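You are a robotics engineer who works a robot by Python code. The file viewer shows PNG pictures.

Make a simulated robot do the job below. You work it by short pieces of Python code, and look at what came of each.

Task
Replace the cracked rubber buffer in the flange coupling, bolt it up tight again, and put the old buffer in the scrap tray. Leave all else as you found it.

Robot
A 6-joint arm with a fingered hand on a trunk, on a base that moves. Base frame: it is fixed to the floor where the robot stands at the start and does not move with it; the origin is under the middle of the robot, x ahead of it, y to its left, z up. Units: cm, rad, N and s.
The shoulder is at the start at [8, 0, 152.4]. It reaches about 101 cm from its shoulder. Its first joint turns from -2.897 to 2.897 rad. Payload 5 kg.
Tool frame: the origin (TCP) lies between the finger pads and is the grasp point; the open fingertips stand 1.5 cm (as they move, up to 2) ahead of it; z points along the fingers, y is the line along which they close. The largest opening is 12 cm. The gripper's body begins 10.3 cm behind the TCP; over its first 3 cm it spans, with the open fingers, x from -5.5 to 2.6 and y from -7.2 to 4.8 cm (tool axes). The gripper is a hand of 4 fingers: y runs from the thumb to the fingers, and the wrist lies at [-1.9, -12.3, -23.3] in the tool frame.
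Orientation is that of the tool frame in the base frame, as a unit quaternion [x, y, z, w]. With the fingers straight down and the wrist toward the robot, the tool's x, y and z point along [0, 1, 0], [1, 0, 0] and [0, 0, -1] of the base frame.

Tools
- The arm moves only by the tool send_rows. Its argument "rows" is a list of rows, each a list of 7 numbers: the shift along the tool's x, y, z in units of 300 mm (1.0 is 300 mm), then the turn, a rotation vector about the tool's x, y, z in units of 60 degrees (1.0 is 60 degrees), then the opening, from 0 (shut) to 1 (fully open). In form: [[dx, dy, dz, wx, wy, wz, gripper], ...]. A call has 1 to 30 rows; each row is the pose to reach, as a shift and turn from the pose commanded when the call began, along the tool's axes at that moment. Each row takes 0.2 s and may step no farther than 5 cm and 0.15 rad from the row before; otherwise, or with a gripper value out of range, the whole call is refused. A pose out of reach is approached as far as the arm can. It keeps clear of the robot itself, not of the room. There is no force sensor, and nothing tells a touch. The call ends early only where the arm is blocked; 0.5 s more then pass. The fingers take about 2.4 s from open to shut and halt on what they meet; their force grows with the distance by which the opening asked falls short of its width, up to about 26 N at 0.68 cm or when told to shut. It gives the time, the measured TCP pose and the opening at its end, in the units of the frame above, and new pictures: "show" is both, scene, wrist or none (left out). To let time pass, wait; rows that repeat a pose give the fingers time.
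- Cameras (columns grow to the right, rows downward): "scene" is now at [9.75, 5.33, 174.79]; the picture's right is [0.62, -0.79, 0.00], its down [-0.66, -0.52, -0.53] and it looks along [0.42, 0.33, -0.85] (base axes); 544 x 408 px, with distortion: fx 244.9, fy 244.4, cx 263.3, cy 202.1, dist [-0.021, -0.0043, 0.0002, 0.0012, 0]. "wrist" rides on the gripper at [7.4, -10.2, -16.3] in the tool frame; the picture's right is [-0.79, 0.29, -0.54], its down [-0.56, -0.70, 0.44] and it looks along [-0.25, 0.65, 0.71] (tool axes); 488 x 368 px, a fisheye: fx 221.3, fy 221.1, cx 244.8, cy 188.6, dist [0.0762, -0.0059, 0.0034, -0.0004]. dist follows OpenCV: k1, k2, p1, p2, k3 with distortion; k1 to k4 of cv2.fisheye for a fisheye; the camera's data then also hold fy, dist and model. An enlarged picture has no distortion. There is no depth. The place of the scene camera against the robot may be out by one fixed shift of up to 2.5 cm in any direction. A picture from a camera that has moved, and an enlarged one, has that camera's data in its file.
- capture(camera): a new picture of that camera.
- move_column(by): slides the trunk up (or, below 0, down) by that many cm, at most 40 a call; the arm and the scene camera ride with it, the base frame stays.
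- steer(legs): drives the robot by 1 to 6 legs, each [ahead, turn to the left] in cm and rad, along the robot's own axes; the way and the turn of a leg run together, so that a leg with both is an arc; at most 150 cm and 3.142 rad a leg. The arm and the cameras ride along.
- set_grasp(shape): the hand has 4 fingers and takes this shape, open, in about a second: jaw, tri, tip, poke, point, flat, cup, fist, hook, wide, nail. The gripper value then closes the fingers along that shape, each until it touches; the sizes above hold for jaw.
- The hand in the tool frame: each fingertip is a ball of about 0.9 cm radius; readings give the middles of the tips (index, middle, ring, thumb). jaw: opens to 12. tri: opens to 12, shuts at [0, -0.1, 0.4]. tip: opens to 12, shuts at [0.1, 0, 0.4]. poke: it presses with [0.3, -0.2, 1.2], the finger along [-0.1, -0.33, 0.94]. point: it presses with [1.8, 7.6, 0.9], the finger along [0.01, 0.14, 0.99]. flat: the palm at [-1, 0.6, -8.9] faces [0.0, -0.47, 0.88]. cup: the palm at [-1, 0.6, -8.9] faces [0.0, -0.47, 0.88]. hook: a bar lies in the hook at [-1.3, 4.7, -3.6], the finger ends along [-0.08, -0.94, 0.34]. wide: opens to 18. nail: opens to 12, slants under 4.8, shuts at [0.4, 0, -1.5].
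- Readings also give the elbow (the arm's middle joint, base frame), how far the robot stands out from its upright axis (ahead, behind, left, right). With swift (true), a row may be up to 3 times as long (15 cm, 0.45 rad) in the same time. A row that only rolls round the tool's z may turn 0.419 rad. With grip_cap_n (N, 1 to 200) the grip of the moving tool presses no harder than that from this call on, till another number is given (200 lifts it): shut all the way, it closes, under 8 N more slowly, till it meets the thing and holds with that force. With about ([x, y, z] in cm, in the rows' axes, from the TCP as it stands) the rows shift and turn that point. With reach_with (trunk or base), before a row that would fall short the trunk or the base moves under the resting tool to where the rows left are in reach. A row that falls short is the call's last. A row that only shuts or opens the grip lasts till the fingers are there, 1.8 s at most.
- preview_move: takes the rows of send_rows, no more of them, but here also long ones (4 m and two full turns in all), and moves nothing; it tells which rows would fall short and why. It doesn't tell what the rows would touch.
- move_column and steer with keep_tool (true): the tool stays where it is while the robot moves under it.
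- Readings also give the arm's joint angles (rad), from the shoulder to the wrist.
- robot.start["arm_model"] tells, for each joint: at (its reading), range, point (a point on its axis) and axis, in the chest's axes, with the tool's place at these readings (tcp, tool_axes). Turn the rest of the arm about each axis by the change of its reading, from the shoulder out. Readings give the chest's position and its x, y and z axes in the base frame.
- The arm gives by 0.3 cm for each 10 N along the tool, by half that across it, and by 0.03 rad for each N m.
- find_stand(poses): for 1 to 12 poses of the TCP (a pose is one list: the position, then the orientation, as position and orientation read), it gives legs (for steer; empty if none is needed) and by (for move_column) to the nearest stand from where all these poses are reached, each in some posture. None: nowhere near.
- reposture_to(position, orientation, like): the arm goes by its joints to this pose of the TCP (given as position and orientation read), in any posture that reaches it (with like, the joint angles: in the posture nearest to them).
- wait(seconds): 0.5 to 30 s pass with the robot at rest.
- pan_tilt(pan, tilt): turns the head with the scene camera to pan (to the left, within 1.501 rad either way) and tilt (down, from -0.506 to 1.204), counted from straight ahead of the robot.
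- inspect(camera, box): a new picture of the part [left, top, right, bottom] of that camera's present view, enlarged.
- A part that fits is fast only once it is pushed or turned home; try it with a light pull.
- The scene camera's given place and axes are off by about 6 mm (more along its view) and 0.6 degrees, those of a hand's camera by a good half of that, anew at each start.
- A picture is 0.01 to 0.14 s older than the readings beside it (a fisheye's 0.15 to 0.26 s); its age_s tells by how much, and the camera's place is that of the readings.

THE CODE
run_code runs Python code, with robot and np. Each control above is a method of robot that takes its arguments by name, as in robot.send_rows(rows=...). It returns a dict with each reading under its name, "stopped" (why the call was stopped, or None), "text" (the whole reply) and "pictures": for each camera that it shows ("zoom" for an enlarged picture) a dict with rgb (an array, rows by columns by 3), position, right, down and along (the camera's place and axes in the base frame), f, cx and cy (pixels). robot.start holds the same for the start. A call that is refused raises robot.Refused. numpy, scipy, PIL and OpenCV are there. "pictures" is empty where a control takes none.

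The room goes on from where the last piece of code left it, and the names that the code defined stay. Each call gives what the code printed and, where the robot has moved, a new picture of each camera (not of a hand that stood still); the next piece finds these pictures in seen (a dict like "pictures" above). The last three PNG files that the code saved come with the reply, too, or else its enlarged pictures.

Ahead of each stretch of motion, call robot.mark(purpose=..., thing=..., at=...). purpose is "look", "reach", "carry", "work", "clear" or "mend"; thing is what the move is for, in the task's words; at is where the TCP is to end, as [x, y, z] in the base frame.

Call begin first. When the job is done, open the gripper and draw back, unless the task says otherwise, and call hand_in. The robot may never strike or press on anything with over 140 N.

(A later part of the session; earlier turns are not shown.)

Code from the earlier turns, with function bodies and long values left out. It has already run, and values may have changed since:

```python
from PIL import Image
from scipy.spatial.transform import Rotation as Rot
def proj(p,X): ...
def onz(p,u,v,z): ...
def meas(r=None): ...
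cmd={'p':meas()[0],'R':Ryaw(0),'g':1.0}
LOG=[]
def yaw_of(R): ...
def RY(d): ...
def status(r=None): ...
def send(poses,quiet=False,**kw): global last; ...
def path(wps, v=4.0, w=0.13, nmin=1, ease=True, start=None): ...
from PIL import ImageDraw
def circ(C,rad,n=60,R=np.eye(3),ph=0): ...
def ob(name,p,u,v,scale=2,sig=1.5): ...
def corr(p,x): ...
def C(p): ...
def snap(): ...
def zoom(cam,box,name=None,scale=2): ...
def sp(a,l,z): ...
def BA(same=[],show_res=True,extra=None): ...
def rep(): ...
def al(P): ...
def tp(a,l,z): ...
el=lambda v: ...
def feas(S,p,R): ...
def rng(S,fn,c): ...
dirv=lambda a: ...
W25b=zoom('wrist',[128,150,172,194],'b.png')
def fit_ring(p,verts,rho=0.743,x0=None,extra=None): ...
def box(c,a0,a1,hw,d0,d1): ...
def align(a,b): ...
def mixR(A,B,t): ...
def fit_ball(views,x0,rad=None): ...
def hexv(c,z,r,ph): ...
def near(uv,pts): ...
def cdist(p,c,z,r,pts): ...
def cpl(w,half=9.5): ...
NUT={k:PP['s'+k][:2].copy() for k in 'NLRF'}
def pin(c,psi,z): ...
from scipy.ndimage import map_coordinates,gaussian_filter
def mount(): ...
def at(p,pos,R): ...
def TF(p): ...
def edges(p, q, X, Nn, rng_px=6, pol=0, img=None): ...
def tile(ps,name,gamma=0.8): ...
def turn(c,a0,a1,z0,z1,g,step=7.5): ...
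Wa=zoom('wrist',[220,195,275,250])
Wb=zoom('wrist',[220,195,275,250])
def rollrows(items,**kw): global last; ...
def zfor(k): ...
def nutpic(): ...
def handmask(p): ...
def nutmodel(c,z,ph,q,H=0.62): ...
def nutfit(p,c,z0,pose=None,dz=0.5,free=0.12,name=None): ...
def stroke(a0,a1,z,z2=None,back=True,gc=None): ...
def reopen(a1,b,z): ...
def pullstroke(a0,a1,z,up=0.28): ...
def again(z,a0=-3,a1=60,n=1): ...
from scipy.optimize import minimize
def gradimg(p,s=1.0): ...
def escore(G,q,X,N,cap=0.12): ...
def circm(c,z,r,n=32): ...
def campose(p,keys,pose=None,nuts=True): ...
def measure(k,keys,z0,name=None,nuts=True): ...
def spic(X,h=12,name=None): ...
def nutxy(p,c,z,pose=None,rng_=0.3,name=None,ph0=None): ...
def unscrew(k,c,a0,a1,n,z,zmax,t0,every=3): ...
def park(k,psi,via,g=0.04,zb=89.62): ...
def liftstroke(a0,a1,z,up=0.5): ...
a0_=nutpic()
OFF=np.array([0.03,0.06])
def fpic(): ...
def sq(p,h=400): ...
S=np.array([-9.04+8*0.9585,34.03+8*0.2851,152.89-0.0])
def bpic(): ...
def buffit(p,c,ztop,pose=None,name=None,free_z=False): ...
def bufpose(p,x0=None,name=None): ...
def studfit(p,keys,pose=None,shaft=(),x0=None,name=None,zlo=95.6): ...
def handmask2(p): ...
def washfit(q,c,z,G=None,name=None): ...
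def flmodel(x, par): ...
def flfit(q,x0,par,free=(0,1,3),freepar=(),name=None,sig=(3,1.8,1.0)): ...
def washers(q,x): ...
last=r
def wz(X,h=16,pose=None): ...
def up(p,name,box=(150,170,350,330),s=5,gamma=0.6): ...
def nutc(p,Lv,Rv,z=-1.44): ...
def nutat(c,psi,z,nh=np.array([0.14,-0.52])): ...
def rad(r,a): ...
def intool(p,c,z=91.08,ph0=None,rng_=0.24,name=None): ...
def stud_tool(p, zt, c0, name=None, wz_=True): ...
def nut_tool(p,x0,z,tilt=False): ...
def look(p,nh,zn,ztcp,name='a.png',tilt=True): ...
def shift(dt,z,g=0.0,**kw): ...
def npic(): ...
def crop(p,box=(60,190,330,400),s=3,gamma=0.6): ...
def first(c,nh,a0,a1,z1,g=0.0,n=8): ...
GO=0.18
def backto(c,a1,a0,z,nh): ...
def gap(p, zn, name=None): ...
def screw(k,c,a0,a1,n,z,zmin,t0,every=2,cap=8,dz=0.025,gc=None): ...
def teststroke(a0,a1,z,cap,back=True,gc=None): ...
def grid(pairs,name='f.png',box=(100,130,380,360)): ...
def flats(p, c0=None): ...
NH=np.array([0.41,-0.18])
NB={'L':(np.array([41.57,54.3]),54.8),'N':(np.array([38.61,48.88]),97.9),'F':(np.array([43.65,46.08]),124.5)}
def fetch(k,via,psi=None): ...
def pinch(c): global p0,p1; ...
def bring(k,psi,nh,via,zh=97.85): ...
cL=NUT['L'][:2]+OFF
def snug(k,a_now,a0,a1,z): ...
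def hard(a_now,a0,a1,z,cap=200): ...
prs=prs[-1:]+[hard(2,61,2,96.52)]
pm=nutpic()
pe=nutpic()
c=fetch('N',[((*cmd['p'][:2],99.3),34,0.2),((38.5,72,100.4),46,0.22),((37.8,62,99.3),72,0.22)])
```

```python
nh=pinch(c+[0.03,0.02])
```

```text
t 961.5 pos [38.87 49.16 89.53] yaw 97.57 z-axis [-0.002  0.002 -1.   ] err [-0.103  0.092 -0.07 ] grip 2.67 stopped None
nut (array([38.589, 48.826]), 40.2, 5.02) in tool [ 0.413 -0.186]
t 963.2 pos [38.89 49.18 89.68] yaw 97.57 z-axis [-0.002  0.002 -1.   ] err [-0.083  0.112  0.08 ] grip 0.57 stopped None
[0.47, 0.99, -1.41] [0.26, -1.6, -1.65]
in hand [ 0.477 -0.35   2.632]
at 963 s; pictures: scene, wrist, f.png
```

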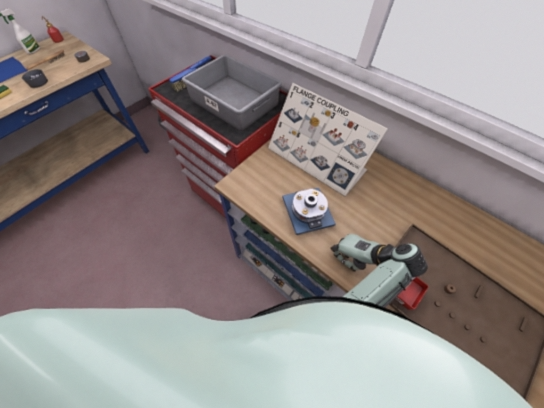

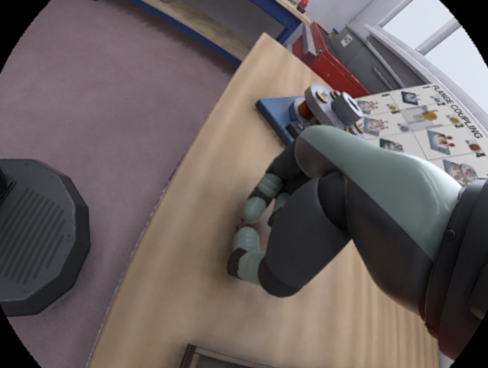

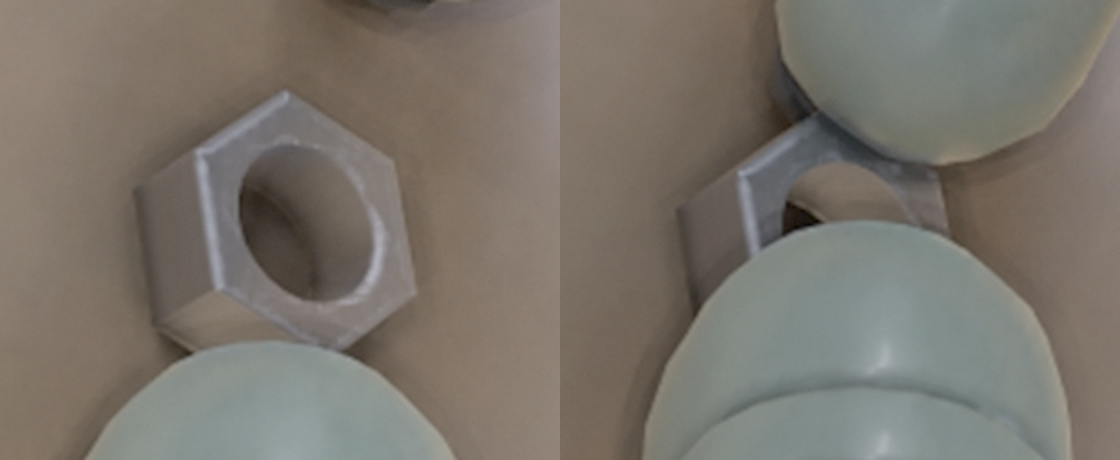

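```python
nh=np.array([0.45,-0.37]);cN=NUT['N'][:2]+OFF
via=[((38.6,52,95.5),100,0),((38,61,99.3),112,0),((37.7,67.5,100),124,0)]
Pt=path(via+[(nutat(cN,130,99.6,nh),130,0)],v=2.8);m_=min(feas(S,p,R) for p,R,g in Pt);print(m_);assert m_>0.02
p2=bring('N',130,nh,via)
sv,x=look(p2,nh,-1.2,97.85,tilt=False,name='b.png')
s=spic([*cN,98.3],3);Image.fromarray(np.hstack([crop(p2),sq(s,630)])).save('a.png')
```

```text
0.05958252465189662
t 966.9 pos [37.6  70.72 97.75] yaw 129.73 z-axis [-0.005 -0.004 -1.   ] err [-0.038  0.057 -0.1  ] grip 0.39 stopped None
[0.47, 0.99, -1.41] [0.29, -1.58, -1.64]
washer [ 0.453 -0.399] stud [ 0.551 -0.515] nut [ 0.548 -0.412] ang -3.4 tilt [0. 0.] stud-nut [ 0.003 -0.103]
at 967 s; pictures: scene, wrist, b.png, a.png
```

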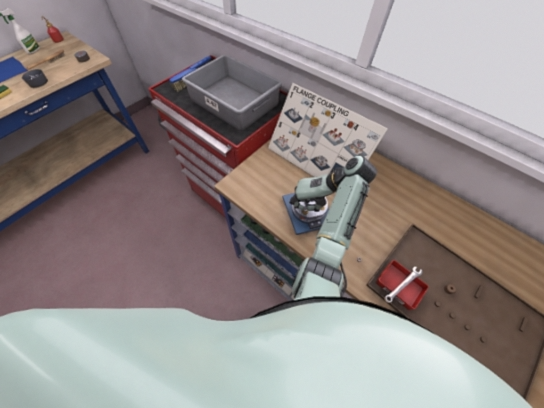

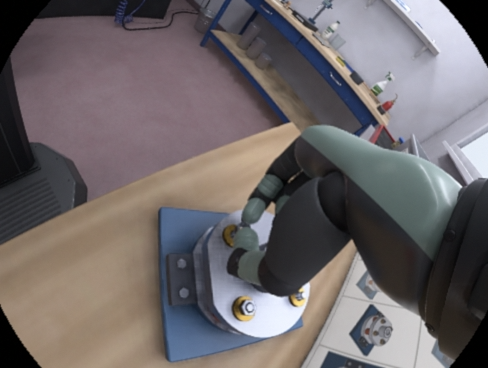

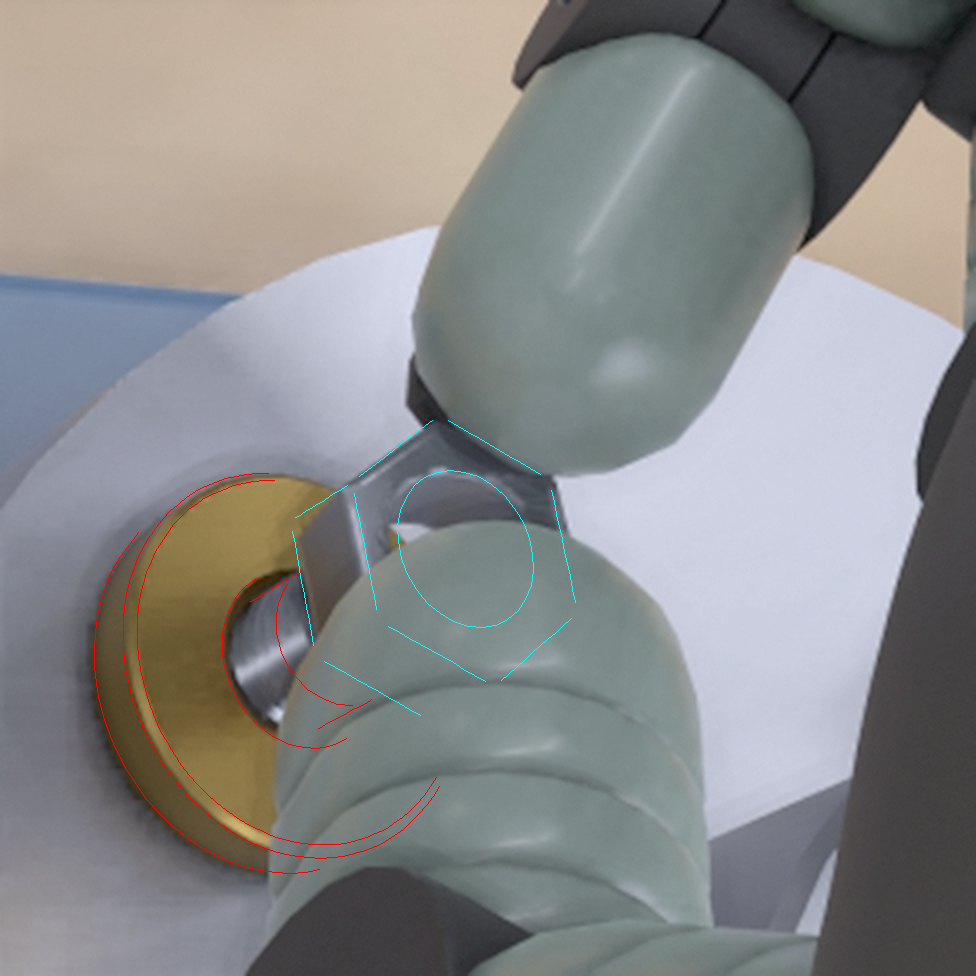

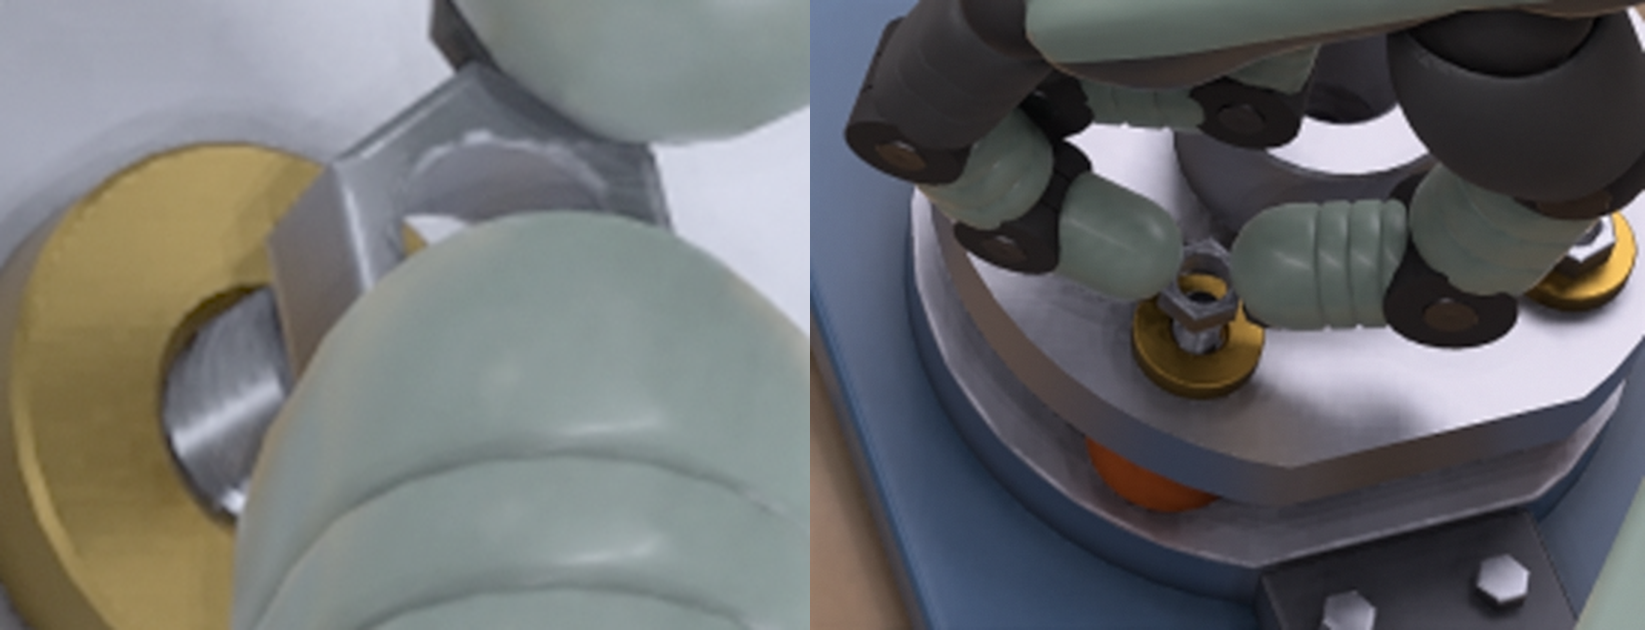

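```python
shift([-0.03,0.0],97.4);p3=nutpic();sv,x=look(p3,nh,-1.2,97.4,tilt=False,name='b.png')
s=spic([*cN,98.3],3);Image.fromarray(np.hstack([crop(p3),sq(s,630)])).save('a.png')
```

```text
t 967.6 pos [37.84 70.65 97.29] yaw 129.73 z-axis [-0.005 -0.004 -1.   ] err [ 0.179 -0.032 -0.11 ] grip 0.39 stopped None
washer [ 0.518 -0.361] stud [ 0.419 -0.435] nut [ 0.623 -0.521] ang -2.0 tilt [0. 0.] stud-nut [-0.204  0.086]
at 968 s; pictures: scene, wrist, b.png, a.png
```

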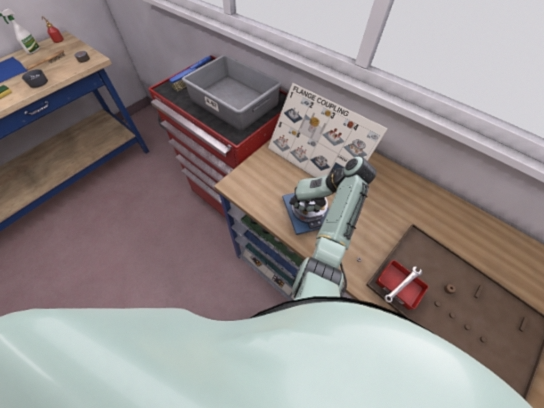

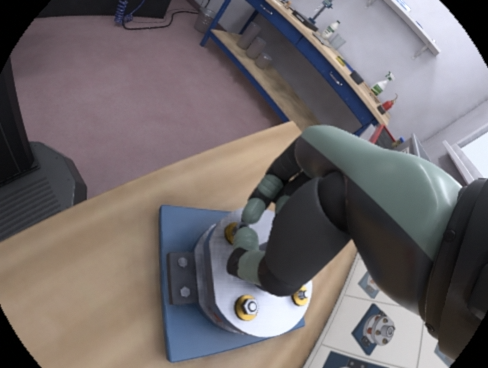

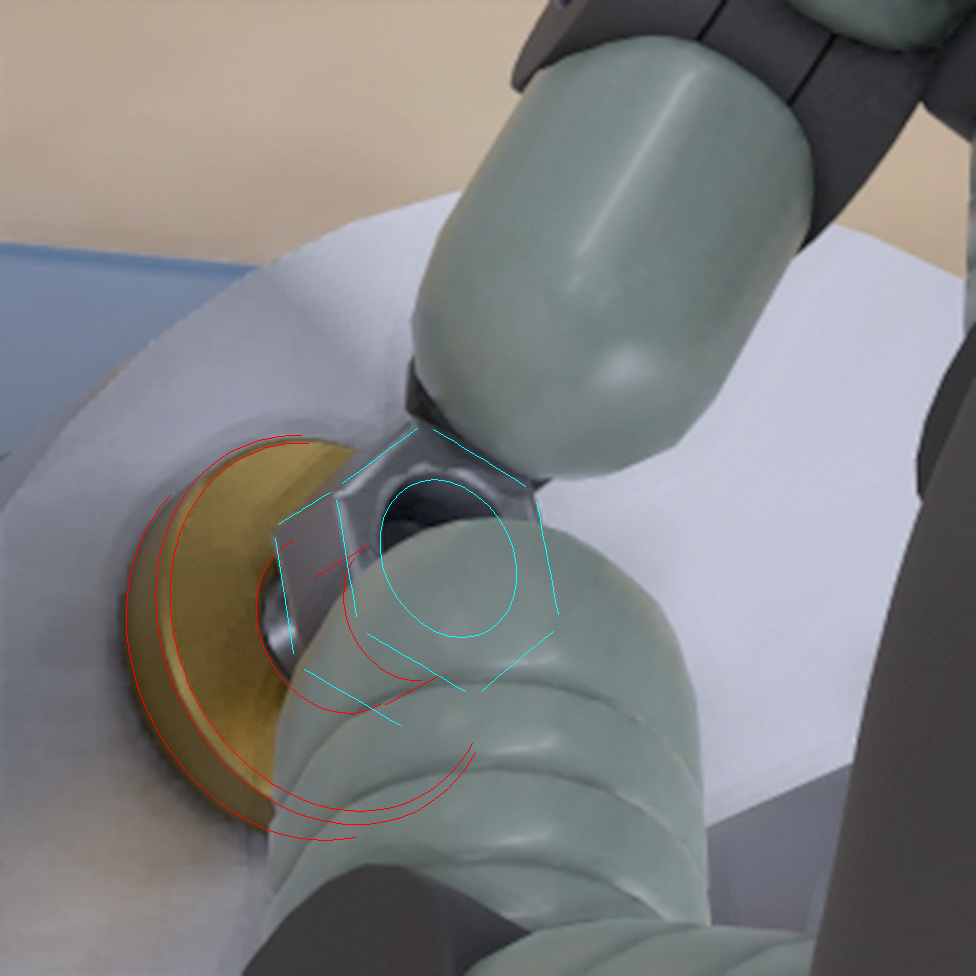

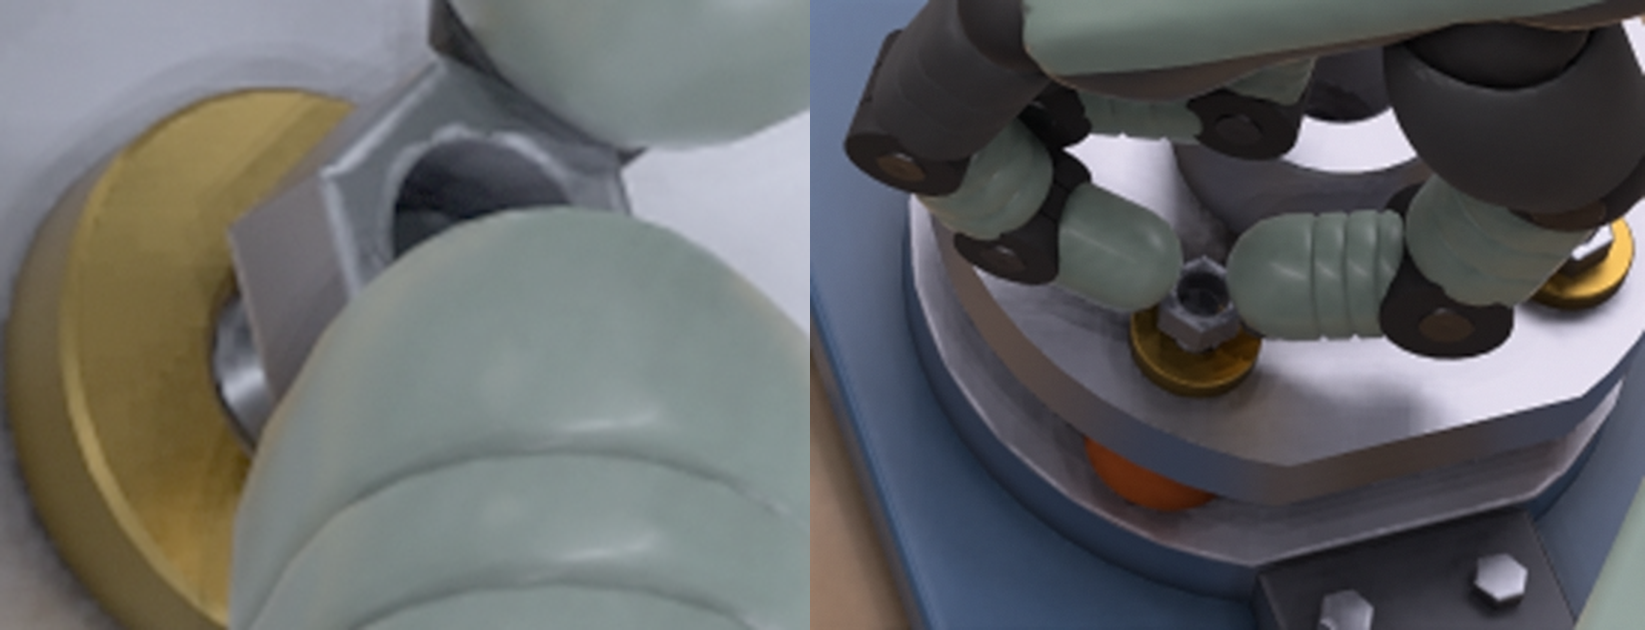

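```python
robot.mark(purpose='work',thing='nut',at=[float(v) for v in pin(cN,85,96.6)])
nh=np.array([0.5,-0.38]);first(cN,nh,130,85,97.15,n=7)
send([(cmd['p'],cmd['R'],0.2)],quiet=True);p7=nutpic();print(gap(p7,98.38))
backto(cN,85,145,96.95,nh);pa=nutpic();status();print(gap(pa,98.36))
tile([p7,pa],'f.png')
if not last['stopped'] and abs(yaw_of(meas()[1])-145)<1.5:
    pics,T,zz=screw('N',cN,145,84,2,96.95,96.55,45,every=2,cap=7)
    tile([p7,pa]+pics,'f.png')
```

```text
centre from [37.523 70.07 ] to [37.531 70.09 ]
t 969.4 pos [38.06 70.45 97.25] yaw 84.96 z-axis [-0.006  0.002 -1.   ] err [-0.003  0.025  0.1  ] grip 0.5 stopped None
top 98.33 flats 35.0 washer in tool (0.50 -0.46)
t 972.2 pos [37.61 70.58 96.98] yaw 144.77 z-axis [-0.004 -0.002 -1.   ] err [-0.04  0.06  0.03] grip 2.59 stopped None
top 98.40 flats 36.9 washer in tool (0.41 -0.21)
strokes 4 z 96.85 err [0.01 0.09 0.02] top 98.29 flats 39.1 washer in tool (0.59 -0.27)
at 989 s; pictures: scene, wrist, f.png
```

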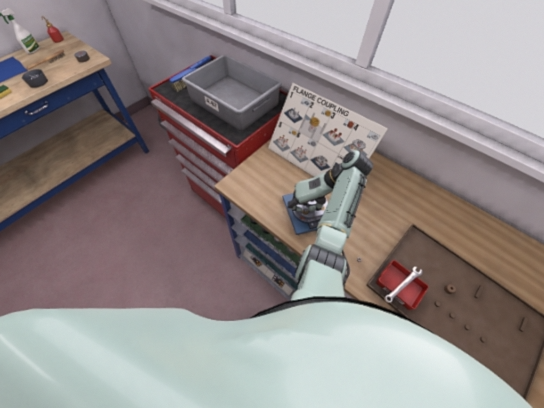

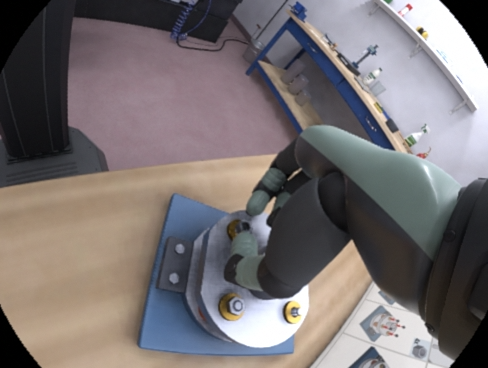

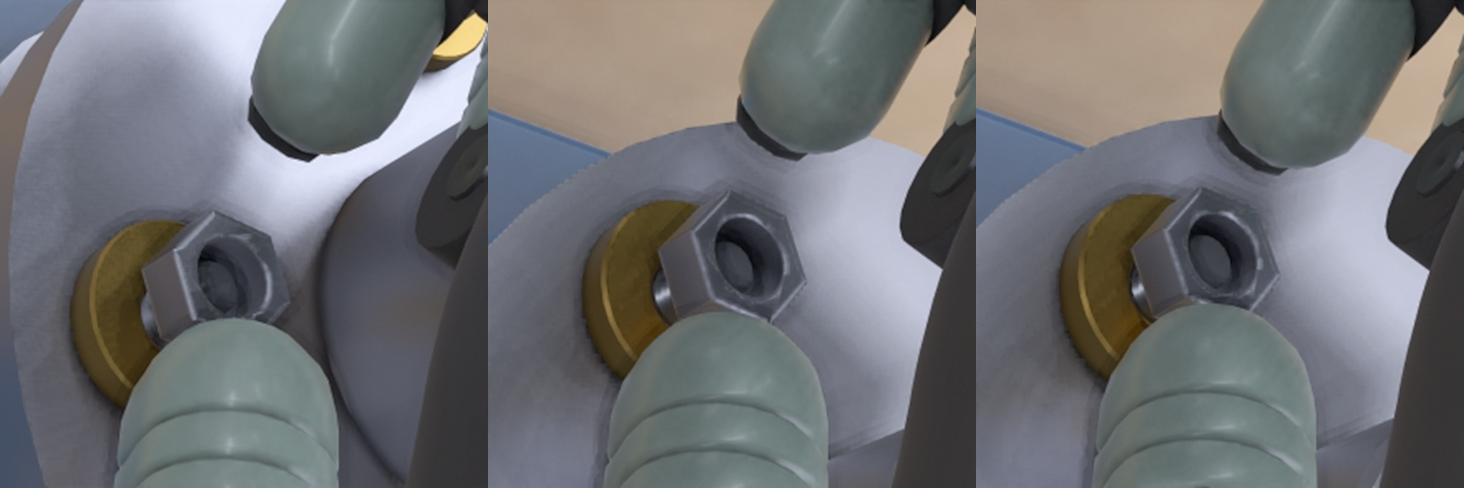

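```python
pics,T,zz=screw('N',cN,145,84,9,zz,96.52,T,every=3,cap=10)
tile(pics,'f.png')
```

```text
strokes 10 z 96.70 err [0.12 0.04 0.06] top 98.17 flats 35.4 washer in tool (0.51 -0.19)
strokes 16 z 96.55 err [ 0.03  0.11 -0.1 ] top 98.06 flats 35.9 washer in tool (0.45 -0.21)
strokes 22 z 96.52 err [ 0.04  0.1  -0.09] top 97.89 flats 35.9 washer in tool (0.49 -0.17)
at 1062 s; pictures: scene, wrist, f.png
```

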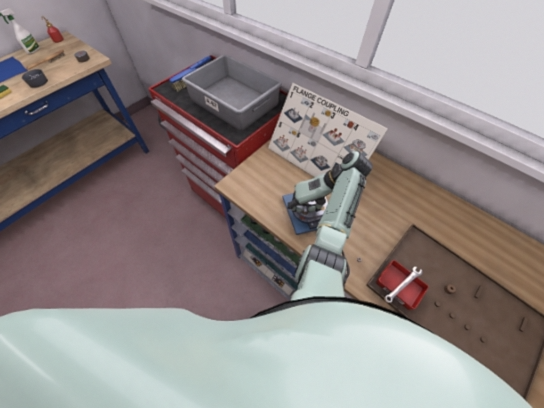

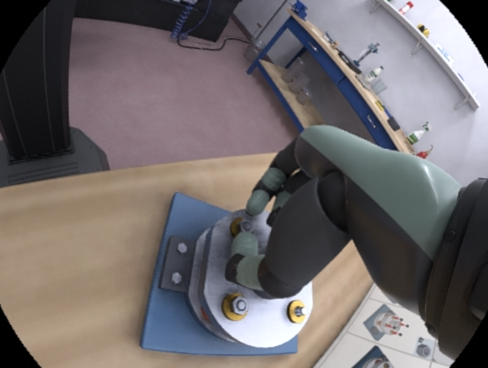

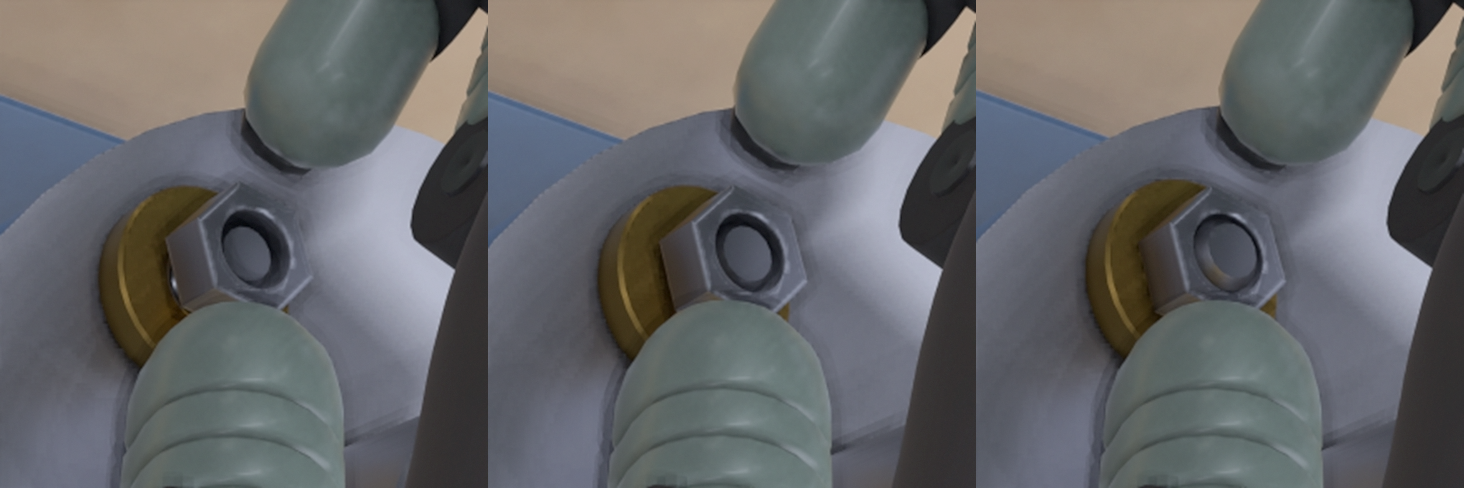

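```python
prs=[teststroke(145,84,96.48,17) for i in range(2)];grid(prs);print([flats(b) for a,b in prs])
```

```text
mid: grip 0.65 yaw 114.1 | top 97.90 flats 36.2 washer in tool (0.46 -0.15)
mid: grip 0.62 yaw 114.4 | top 97.91 flats 37.2 washer in tool (0.44 -0.14)
[35.3, 38.2]
at 1071 s; pictures: scene, wrist, f.png
```

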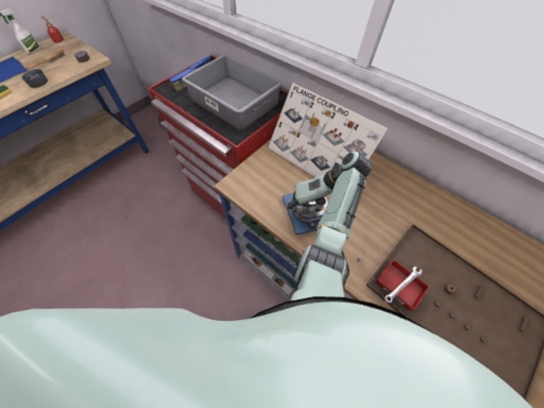

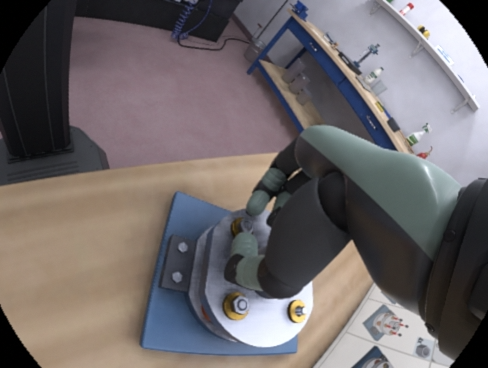

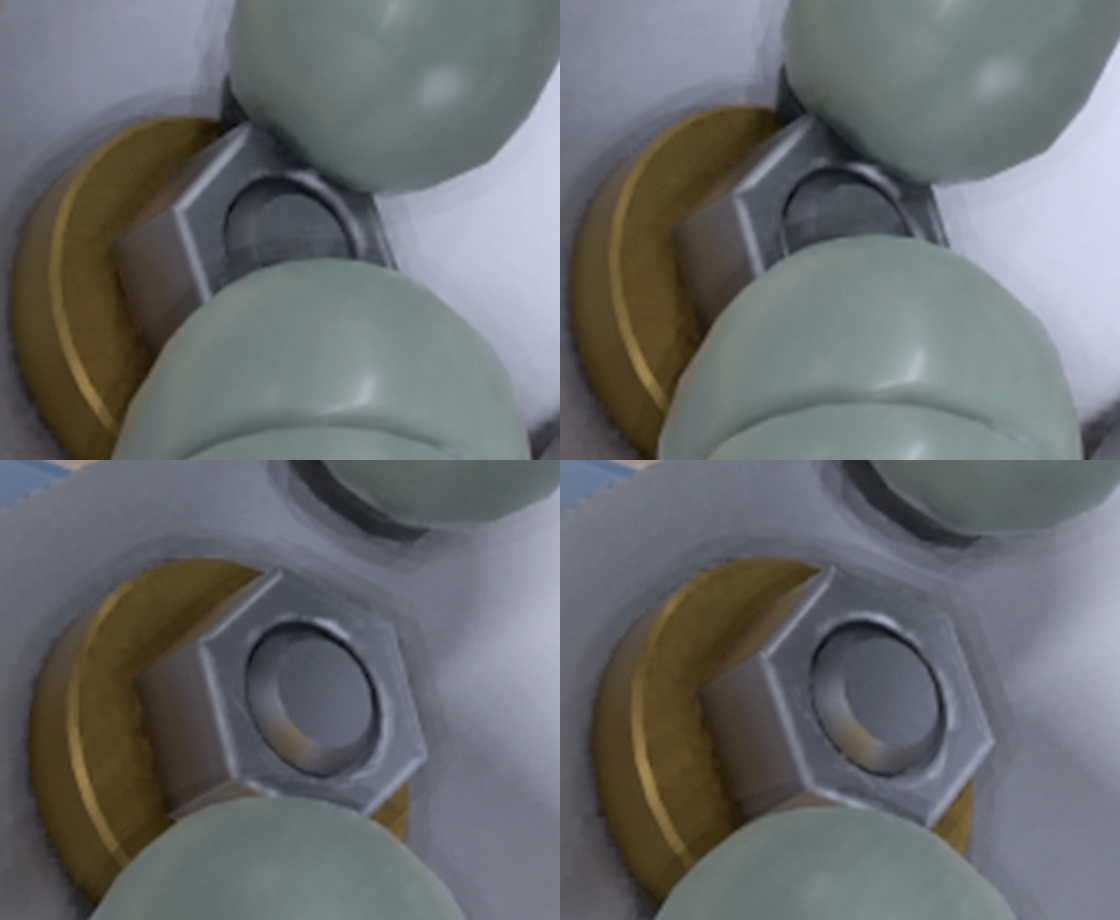

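```python
prs=prs[-1:]+[teststroke(145,84,96.48,19)];grid(prs);print([flats(b) for a,b in prs])
```

```text
mid: grip 0.73 yaw 114.5 | top 97.98 flats 35.4 washer in tool (0.49 -0.14)
[38.2, 35.4]
at 1076 s; pictures: scene, wrist, f.png
```

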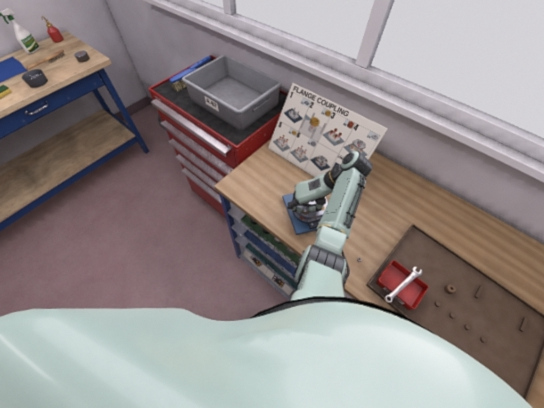

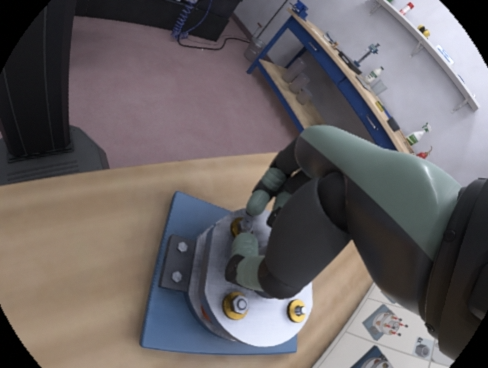

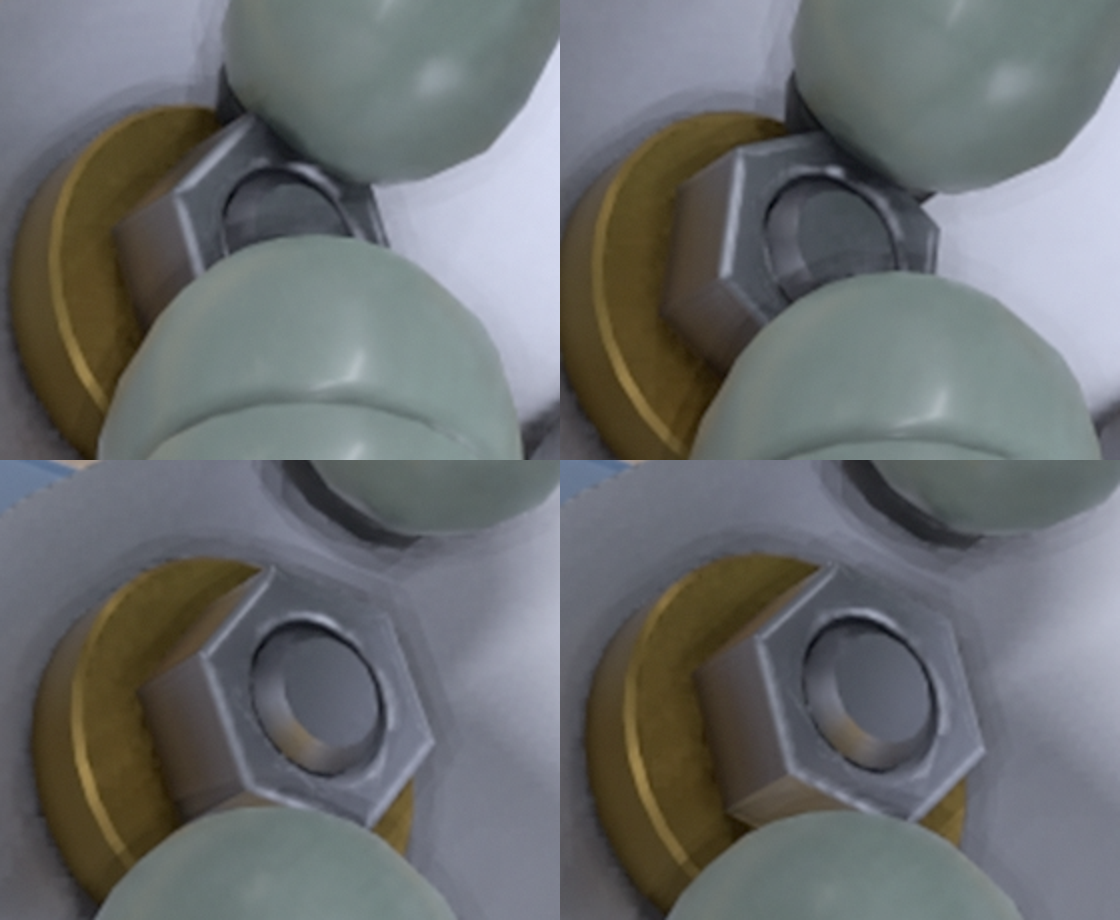

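```python
rollrows([(145,96.45,0.0)]+[(145-28*t,96.45,0.0) for t in(0.2,0.45,0.7,0.9,1)],grip_cap_n=24);pm=nutpic();print(last['grip_width'])
robot.mark(purpose='clear',thing='nut',at=[float(v) for v in pin(cN,117,98.5)])
rollrows([(117,96.52,0.2)]);pe=nutpic();print(flats(pe),gap(pe,97.85));grid(prs[-1:]+[(pm,pe)])
print(rng(S,lambda y:(nutat(NB['F'][0],y,89.6,NH),RY(y)),60),rng(S,lambda y:(nutat(NB['F'][0],y,95,NH),RY(y)),60))
```

```text
0.63
20.6 top 97.87 flats 23.5 washer in tool (0.42 -0.15)
(-98, 138) (-82, 114)
at 1080 s; pictures: scene, wrist, f.png
```

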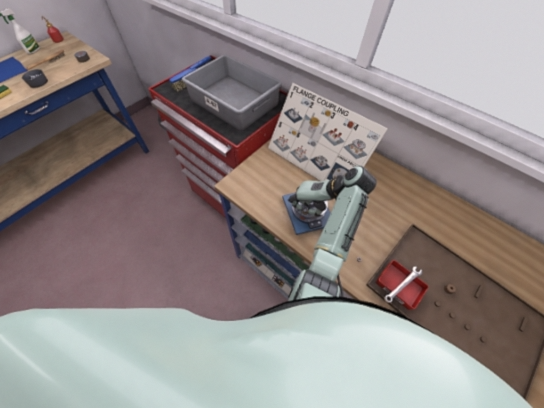

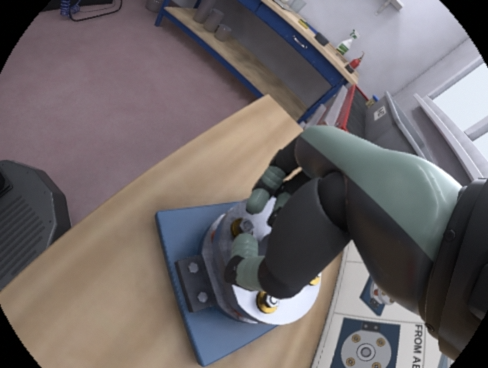

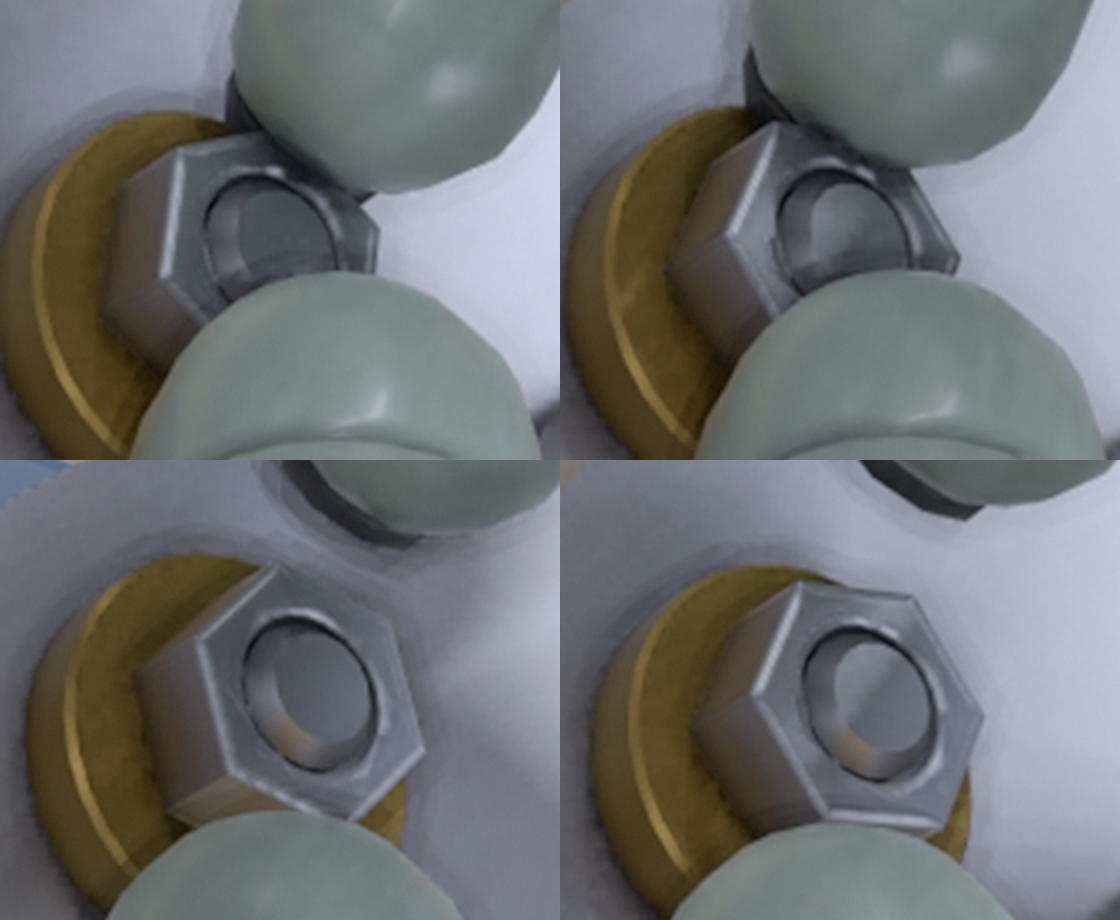

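```python
ims=[]
for nm in ['Wa','Wb','W31','W25b','a0_','W33']:
    p=globals()[nm];a=(255*(p['rgb']/255.)**0.75).astype(np.uint8);ims.append(a)
Image.fromarray(np.vstack([np.hstack(ims[:3]),np.hstack(ims[3:])])).save('a.png')
for L in LOG:
    if 196<L['time_s']<625 and L['shape']=='nail': print(L['time_s'],round(L['position'][0]),round(L['position'][1]),L['position'][2],round(yaw_of(Rot.from_quat(L['orientation']).as_matrix())),L['grip_width'],end=' | ')
```

```text
198.4 44 67 96.87 -14 2.02 | 205.2 44 68 97.02 60 0.78 | 205.7 44 68 97.15 60 0.8 | 213.8 44 68 97.11 60 0.74 | 222.0 44 68 97.33 60 0.64 | 230.2 44 68 97.39 60 0.83 | 233.1 44 67 97.01 -3 2.24 | 235.4 44 67 96.79 28 0.75 | 242.2 44 67 96.74 -2 2.15 | 243.5 44 67 96.77 8 0.95 | 244.6 44 67 97.43 20 0.71 | 249.4 44 67 96.84 -3 2.09 | 257.9 44 67 96.96 -3 2.1 | 266.6 44 67 96.91 -3 2.09 | 267.3 44 67 96.64 2 2.09 | 268.4 44 67 96.62 2 0.94 | 270.4 44 68 97.01 60 0.87 | 272.6 46 52 90.62 50 0.87 | 273.5 46 52 89.86 50 0.87 | 275.2 46 52 89.62 50 2.1 | 278.4 40 76 97.34 5 2.11 | 279.2 40 76 96.39 6 2.1 | 286.1 40 76 96.82 60 0.72 | 288.5 40 76 96.64 -3 2.26 | 296.5 40 76 96.47 -3 2.12 | 305.4 40 76 96.54 -3 2.12 | 313.9 40 76 96.55 -3 2.18 | 322.1 40 76 96.5 -3 2.19 | 330.5 40 76 96.59 -3 2.1 | 338.7 40 76 96.66 -3 2.1 | 346.4 40 76 96.68 -3 2.14 | 354.4 40 76 96.57 -3 2.21 | 363.4 40 76 96.61 -3 2.13 | 372.4 40 76 96.6 -3 2.13 | 380.8 40 76 96.64 -3 2.16 | 389.9 40 76 96.64 -3 2.17 | 392.8 40 76 97.07 58 0.47 | 394.1 40 76 100.39 57 0.39 | 396.8 42 54 90.5 50 0.4 | 398.4 42 54 89.77 50 2.02 | 401.4 38 70 97.39 126 2.02 | 402.1 38 70 96.36 126 2.02 | 404.4 38 70 96.44 147 0.81 | 406.6 38 70 96.59 83 2.14 | 413.8 38 70 96.62 84 2.22 | 422.1 38 70 96.62 84 2.02 | 430.1 38 70 96.64 84 2.15 | 437.8 38 70 96.63 84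 2.09 | 445.6 38 70 96.63 84 2.23 | 453.4 38 70 96.62 84 2.13 | 460.9 38 70 96.66 84 2.15 | 468.8 38 70 96.63 84 2.11 | 476.4 38 70 96.64 84 2.16 | 483.8 38 70 96.59 84 2.12 | 491.0 38 70 96.68 84 2.13 | 494.9 38 70 96.67 84 2.15 | 497.3 38 71 97.02 148 0.67 | 500.0 39 49 90.46 95 0.65 | 501.9 39 49 89.63 95 2.23 | 503.1 40 52 95.9 93 2.16 | 506.7 47 74 97.44 76 2.16 | 507.6 46 74 96.54 76 2.16 | 510.7 46 74 96.7 139 0.53 | 513.2 46 74 96.41 76 2.1 | 520.7 47 74 96.54 77 2.17 | 529.6 46 74 96.44 77 2.2 | 537.8 47 74 96.45 77 2.09 | 546.2 46 74 96.49 77 2.13 | 554.6 46 74 96.45 77 2.13 | 563.2 46 74 96.51 77 2.17 | 571.4 46 74 96.55 77 2.24 | 579.8 47 74 96.49 77 2.21 | 588.4 46 74 96.64 77 2.21 | 597.0 46 74 96.59 77 2.09 | 605.2 46 74 96.64 77 2.09 | 607.3 46 74 97.07 141 0.82 | 609.8 46 74 96.53 78 2.12 | 612.8 46 74 97.07 141 0.69 | 613.9 46 74 99.02 132 0.51 | 617.2 44 46 90.6 60 0.51 | 618.9 44 46 89.48 60 2.24 | 621.6 42 72 103.09 69 6.77 |
at 1080 s; pictures: a.png
```

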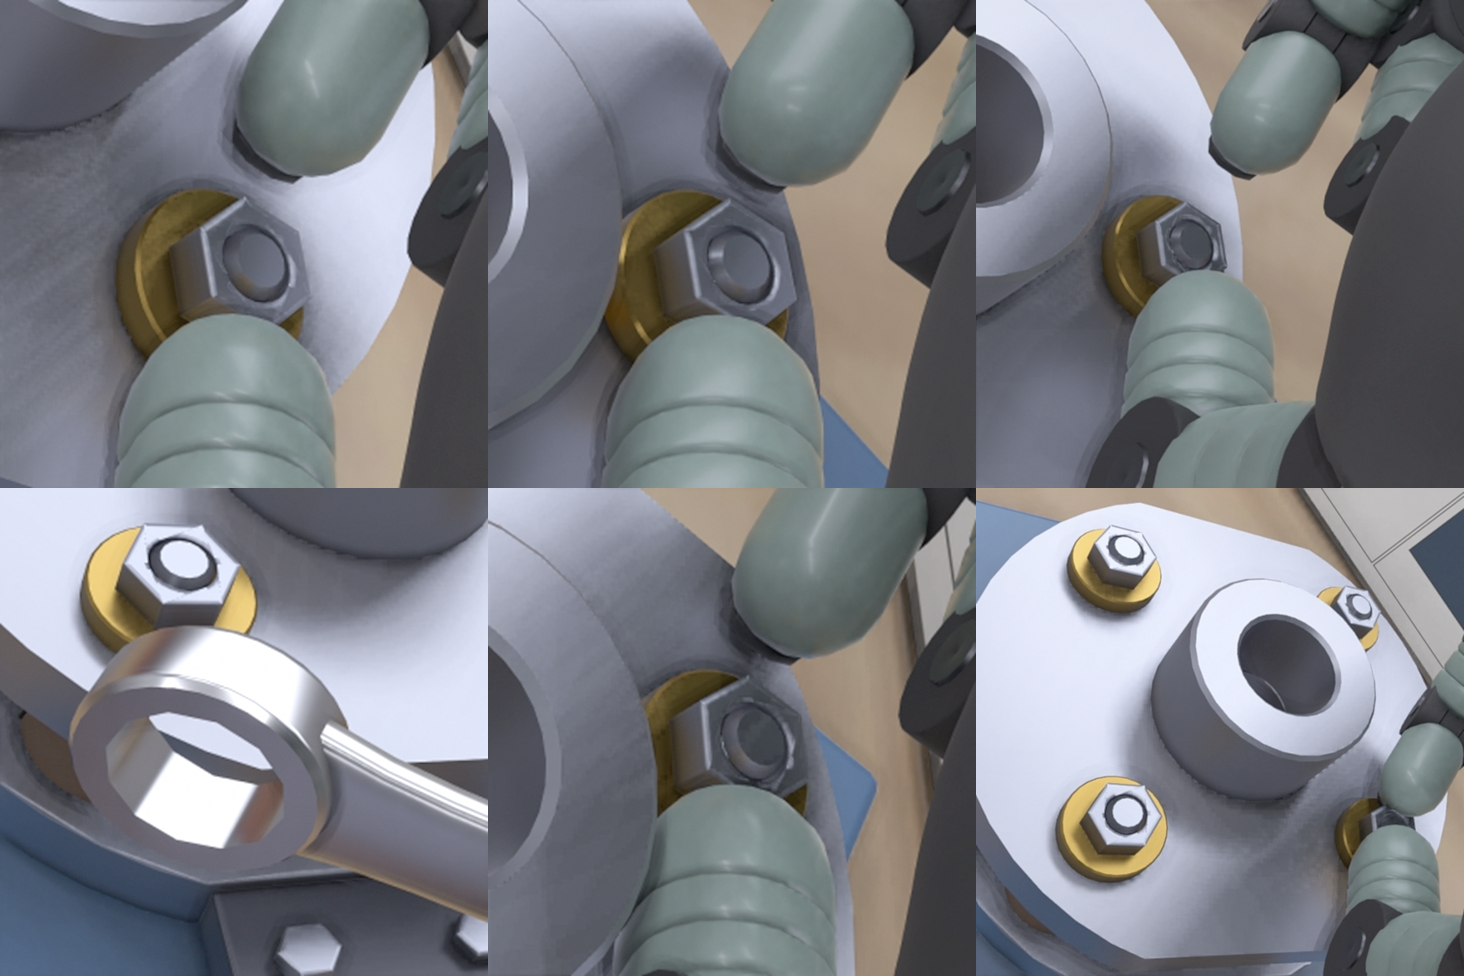

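```python
def protr(p,uv0,name=None):
    # fit the nut's hole rim and the stud's top face as circles; their parallax gives the stud's height over the nut
    q=dict(p);q['position']=np.array(p['position'],float);c0=onz(q,*uv0,97.85)[:2]
    g=gaussian_filter(np.log(p['rgb'].astype(float).mean(2)+12),1.0);gy,gx=np.gradient(g)
    def sc(c,z,r,mode):
        X,N=circm(c,z,r,72);uv=proj(q,X);n=proj(q,N)-uv;n/=np.linalg.norm(n,axis=1)[:,None];co=[uv[:,1],uv[:,0]]
        d=map_coordinates(gx,co,order=1)*n[:,0]+map_coordinates(gy,co,order=1)*n[:,1]
        return (0.04*np.tanh((np.abs(d) if mode==0 else mode*d)/0.04)).sum()
    def best(z,r,mode,cc,rg):
        x=max((cc+[a,b] for a in np.arange(-rg,rg+1e-6,0.015) for b in np.arange(-rg,rg+1e-6,0.015)),key=lambda c:sc(c,z,r,mode))
        return minimize(lambda c:-sc(c,z,r,mode),x,method='Nelder-Mead',options=dict(initial_simplex=x+np.r_[np.zeros((1,2)),0.01*np.eye(2)],xatol=5e-4,fatol=1e-5)).x
    a=best(97.85,0.41,1,c0,0.15);b=best(97.96,0.275,0,a,0.06)
    v=q['position'][:2]-a;k=np.linalg.norm(v)/(q['position'][2]-97.9);v/=np.linalg.norm(v)
    im=(255*(p['rgb']/255.)**0.7).astype(np.uint8);u=proj(q,np.r_[a,97.85])[0];box=(int(u[0])-70,int(u[1])-70,int(u[0])+70,int(u[1])+70)
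    I=Image.fromarray(im).crop(box).resize((420,420),Image.BICUBIC);D=ImageDraw.Draw(I)
    for cc in(circ([*a,97.85],0.41,24),circ([*b,97.96],0.275,16)):
        for w_ in (proj(q,cc)-box[:2]+0.5)*3-0.5: D.ellipse([w_[0]-1,w_[1]-1,w_[0]+1,w_[1]+1],fill=(255,0,0))
    return round(0.11-((b-a)@v)/k,3),round(float((b-a)@[-v[1],v[0]]),3),np.array(I)
items=[('Wa -48',Wa,(255,262)),('Wb -48',Wb,(252,262)),('F orig',a0_,(266,252)),('N orig',W25b,(183,76)),('N st16',pics[1],(257,255)),('N st22',pics[2],(250,252)),('N st24',prs[0][1],(258,248)),('N st25',prs[1][1],(254,246)),('N now',pe,(255,250))]
out=[]
for n,p,uv in items:
    h,l,I=protr(p,uv);print(n,h,l);out.append(I)
out.append(out[-1]*0)
Image.fromarray(np.vstack([np.hstack(out[:5]),np.hstack(out[5:])])).save('a.png')
```

```text
Wa -48 0.099 0.003
Wb -48 0.102 0.002
F orig 0.042 -0.026
N orig 0.1 0.001
N st16 -0.035 -0.005
N st22 0.098 0.004
N st24 0.119 0.007
N st25 0.117 0.006
N now 0.112 0.003
at 1080 s; pictures: none, as the robot has not moved
```

```python
robot.mark(purpose='work',thing='nut',at=[float(v) for v in pin(cN,112,96.45)])
def pull(a_now,a0,a1,z,cap=25):
    it=[(a_now+(a0-a_now)*t,z+0.05*(t<1),0.19) for t in((0.35,0.8,1) if abs(a0-a_now)<40 else (0.2,0.52,0.83,1))] if abs(a0-a_now)>1 else []
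    rollrows(it+[(a0,z,0.0)]+[(a0+(a1-a0)*t,z,0.0) for t in(0.2,0.45,0.7,0.9,1)],grip_cap_n=cap);pm=nutpic();g=last['grip_width'];tips=last['fingertips']
    rollrows([(a1,z+0.05,0.2)]);pe=nutpic();print('grip',g,tips[0],tips[3],'flats',flats(pe),gap(pe,97.85));return pm,pe
prs=[(pm,pe)]+[pull(117,140,110,96.45)];grid(prs)
```

```text
grip 0.66 [0.61, 1.18, -1.41] [0.07, -1.55, -1.76] flats 26.4 top 97.88 flats 25.3 washer in tool (0.42 -0.08)
at 1084 s; pictures: scene, wrist, f.png
```

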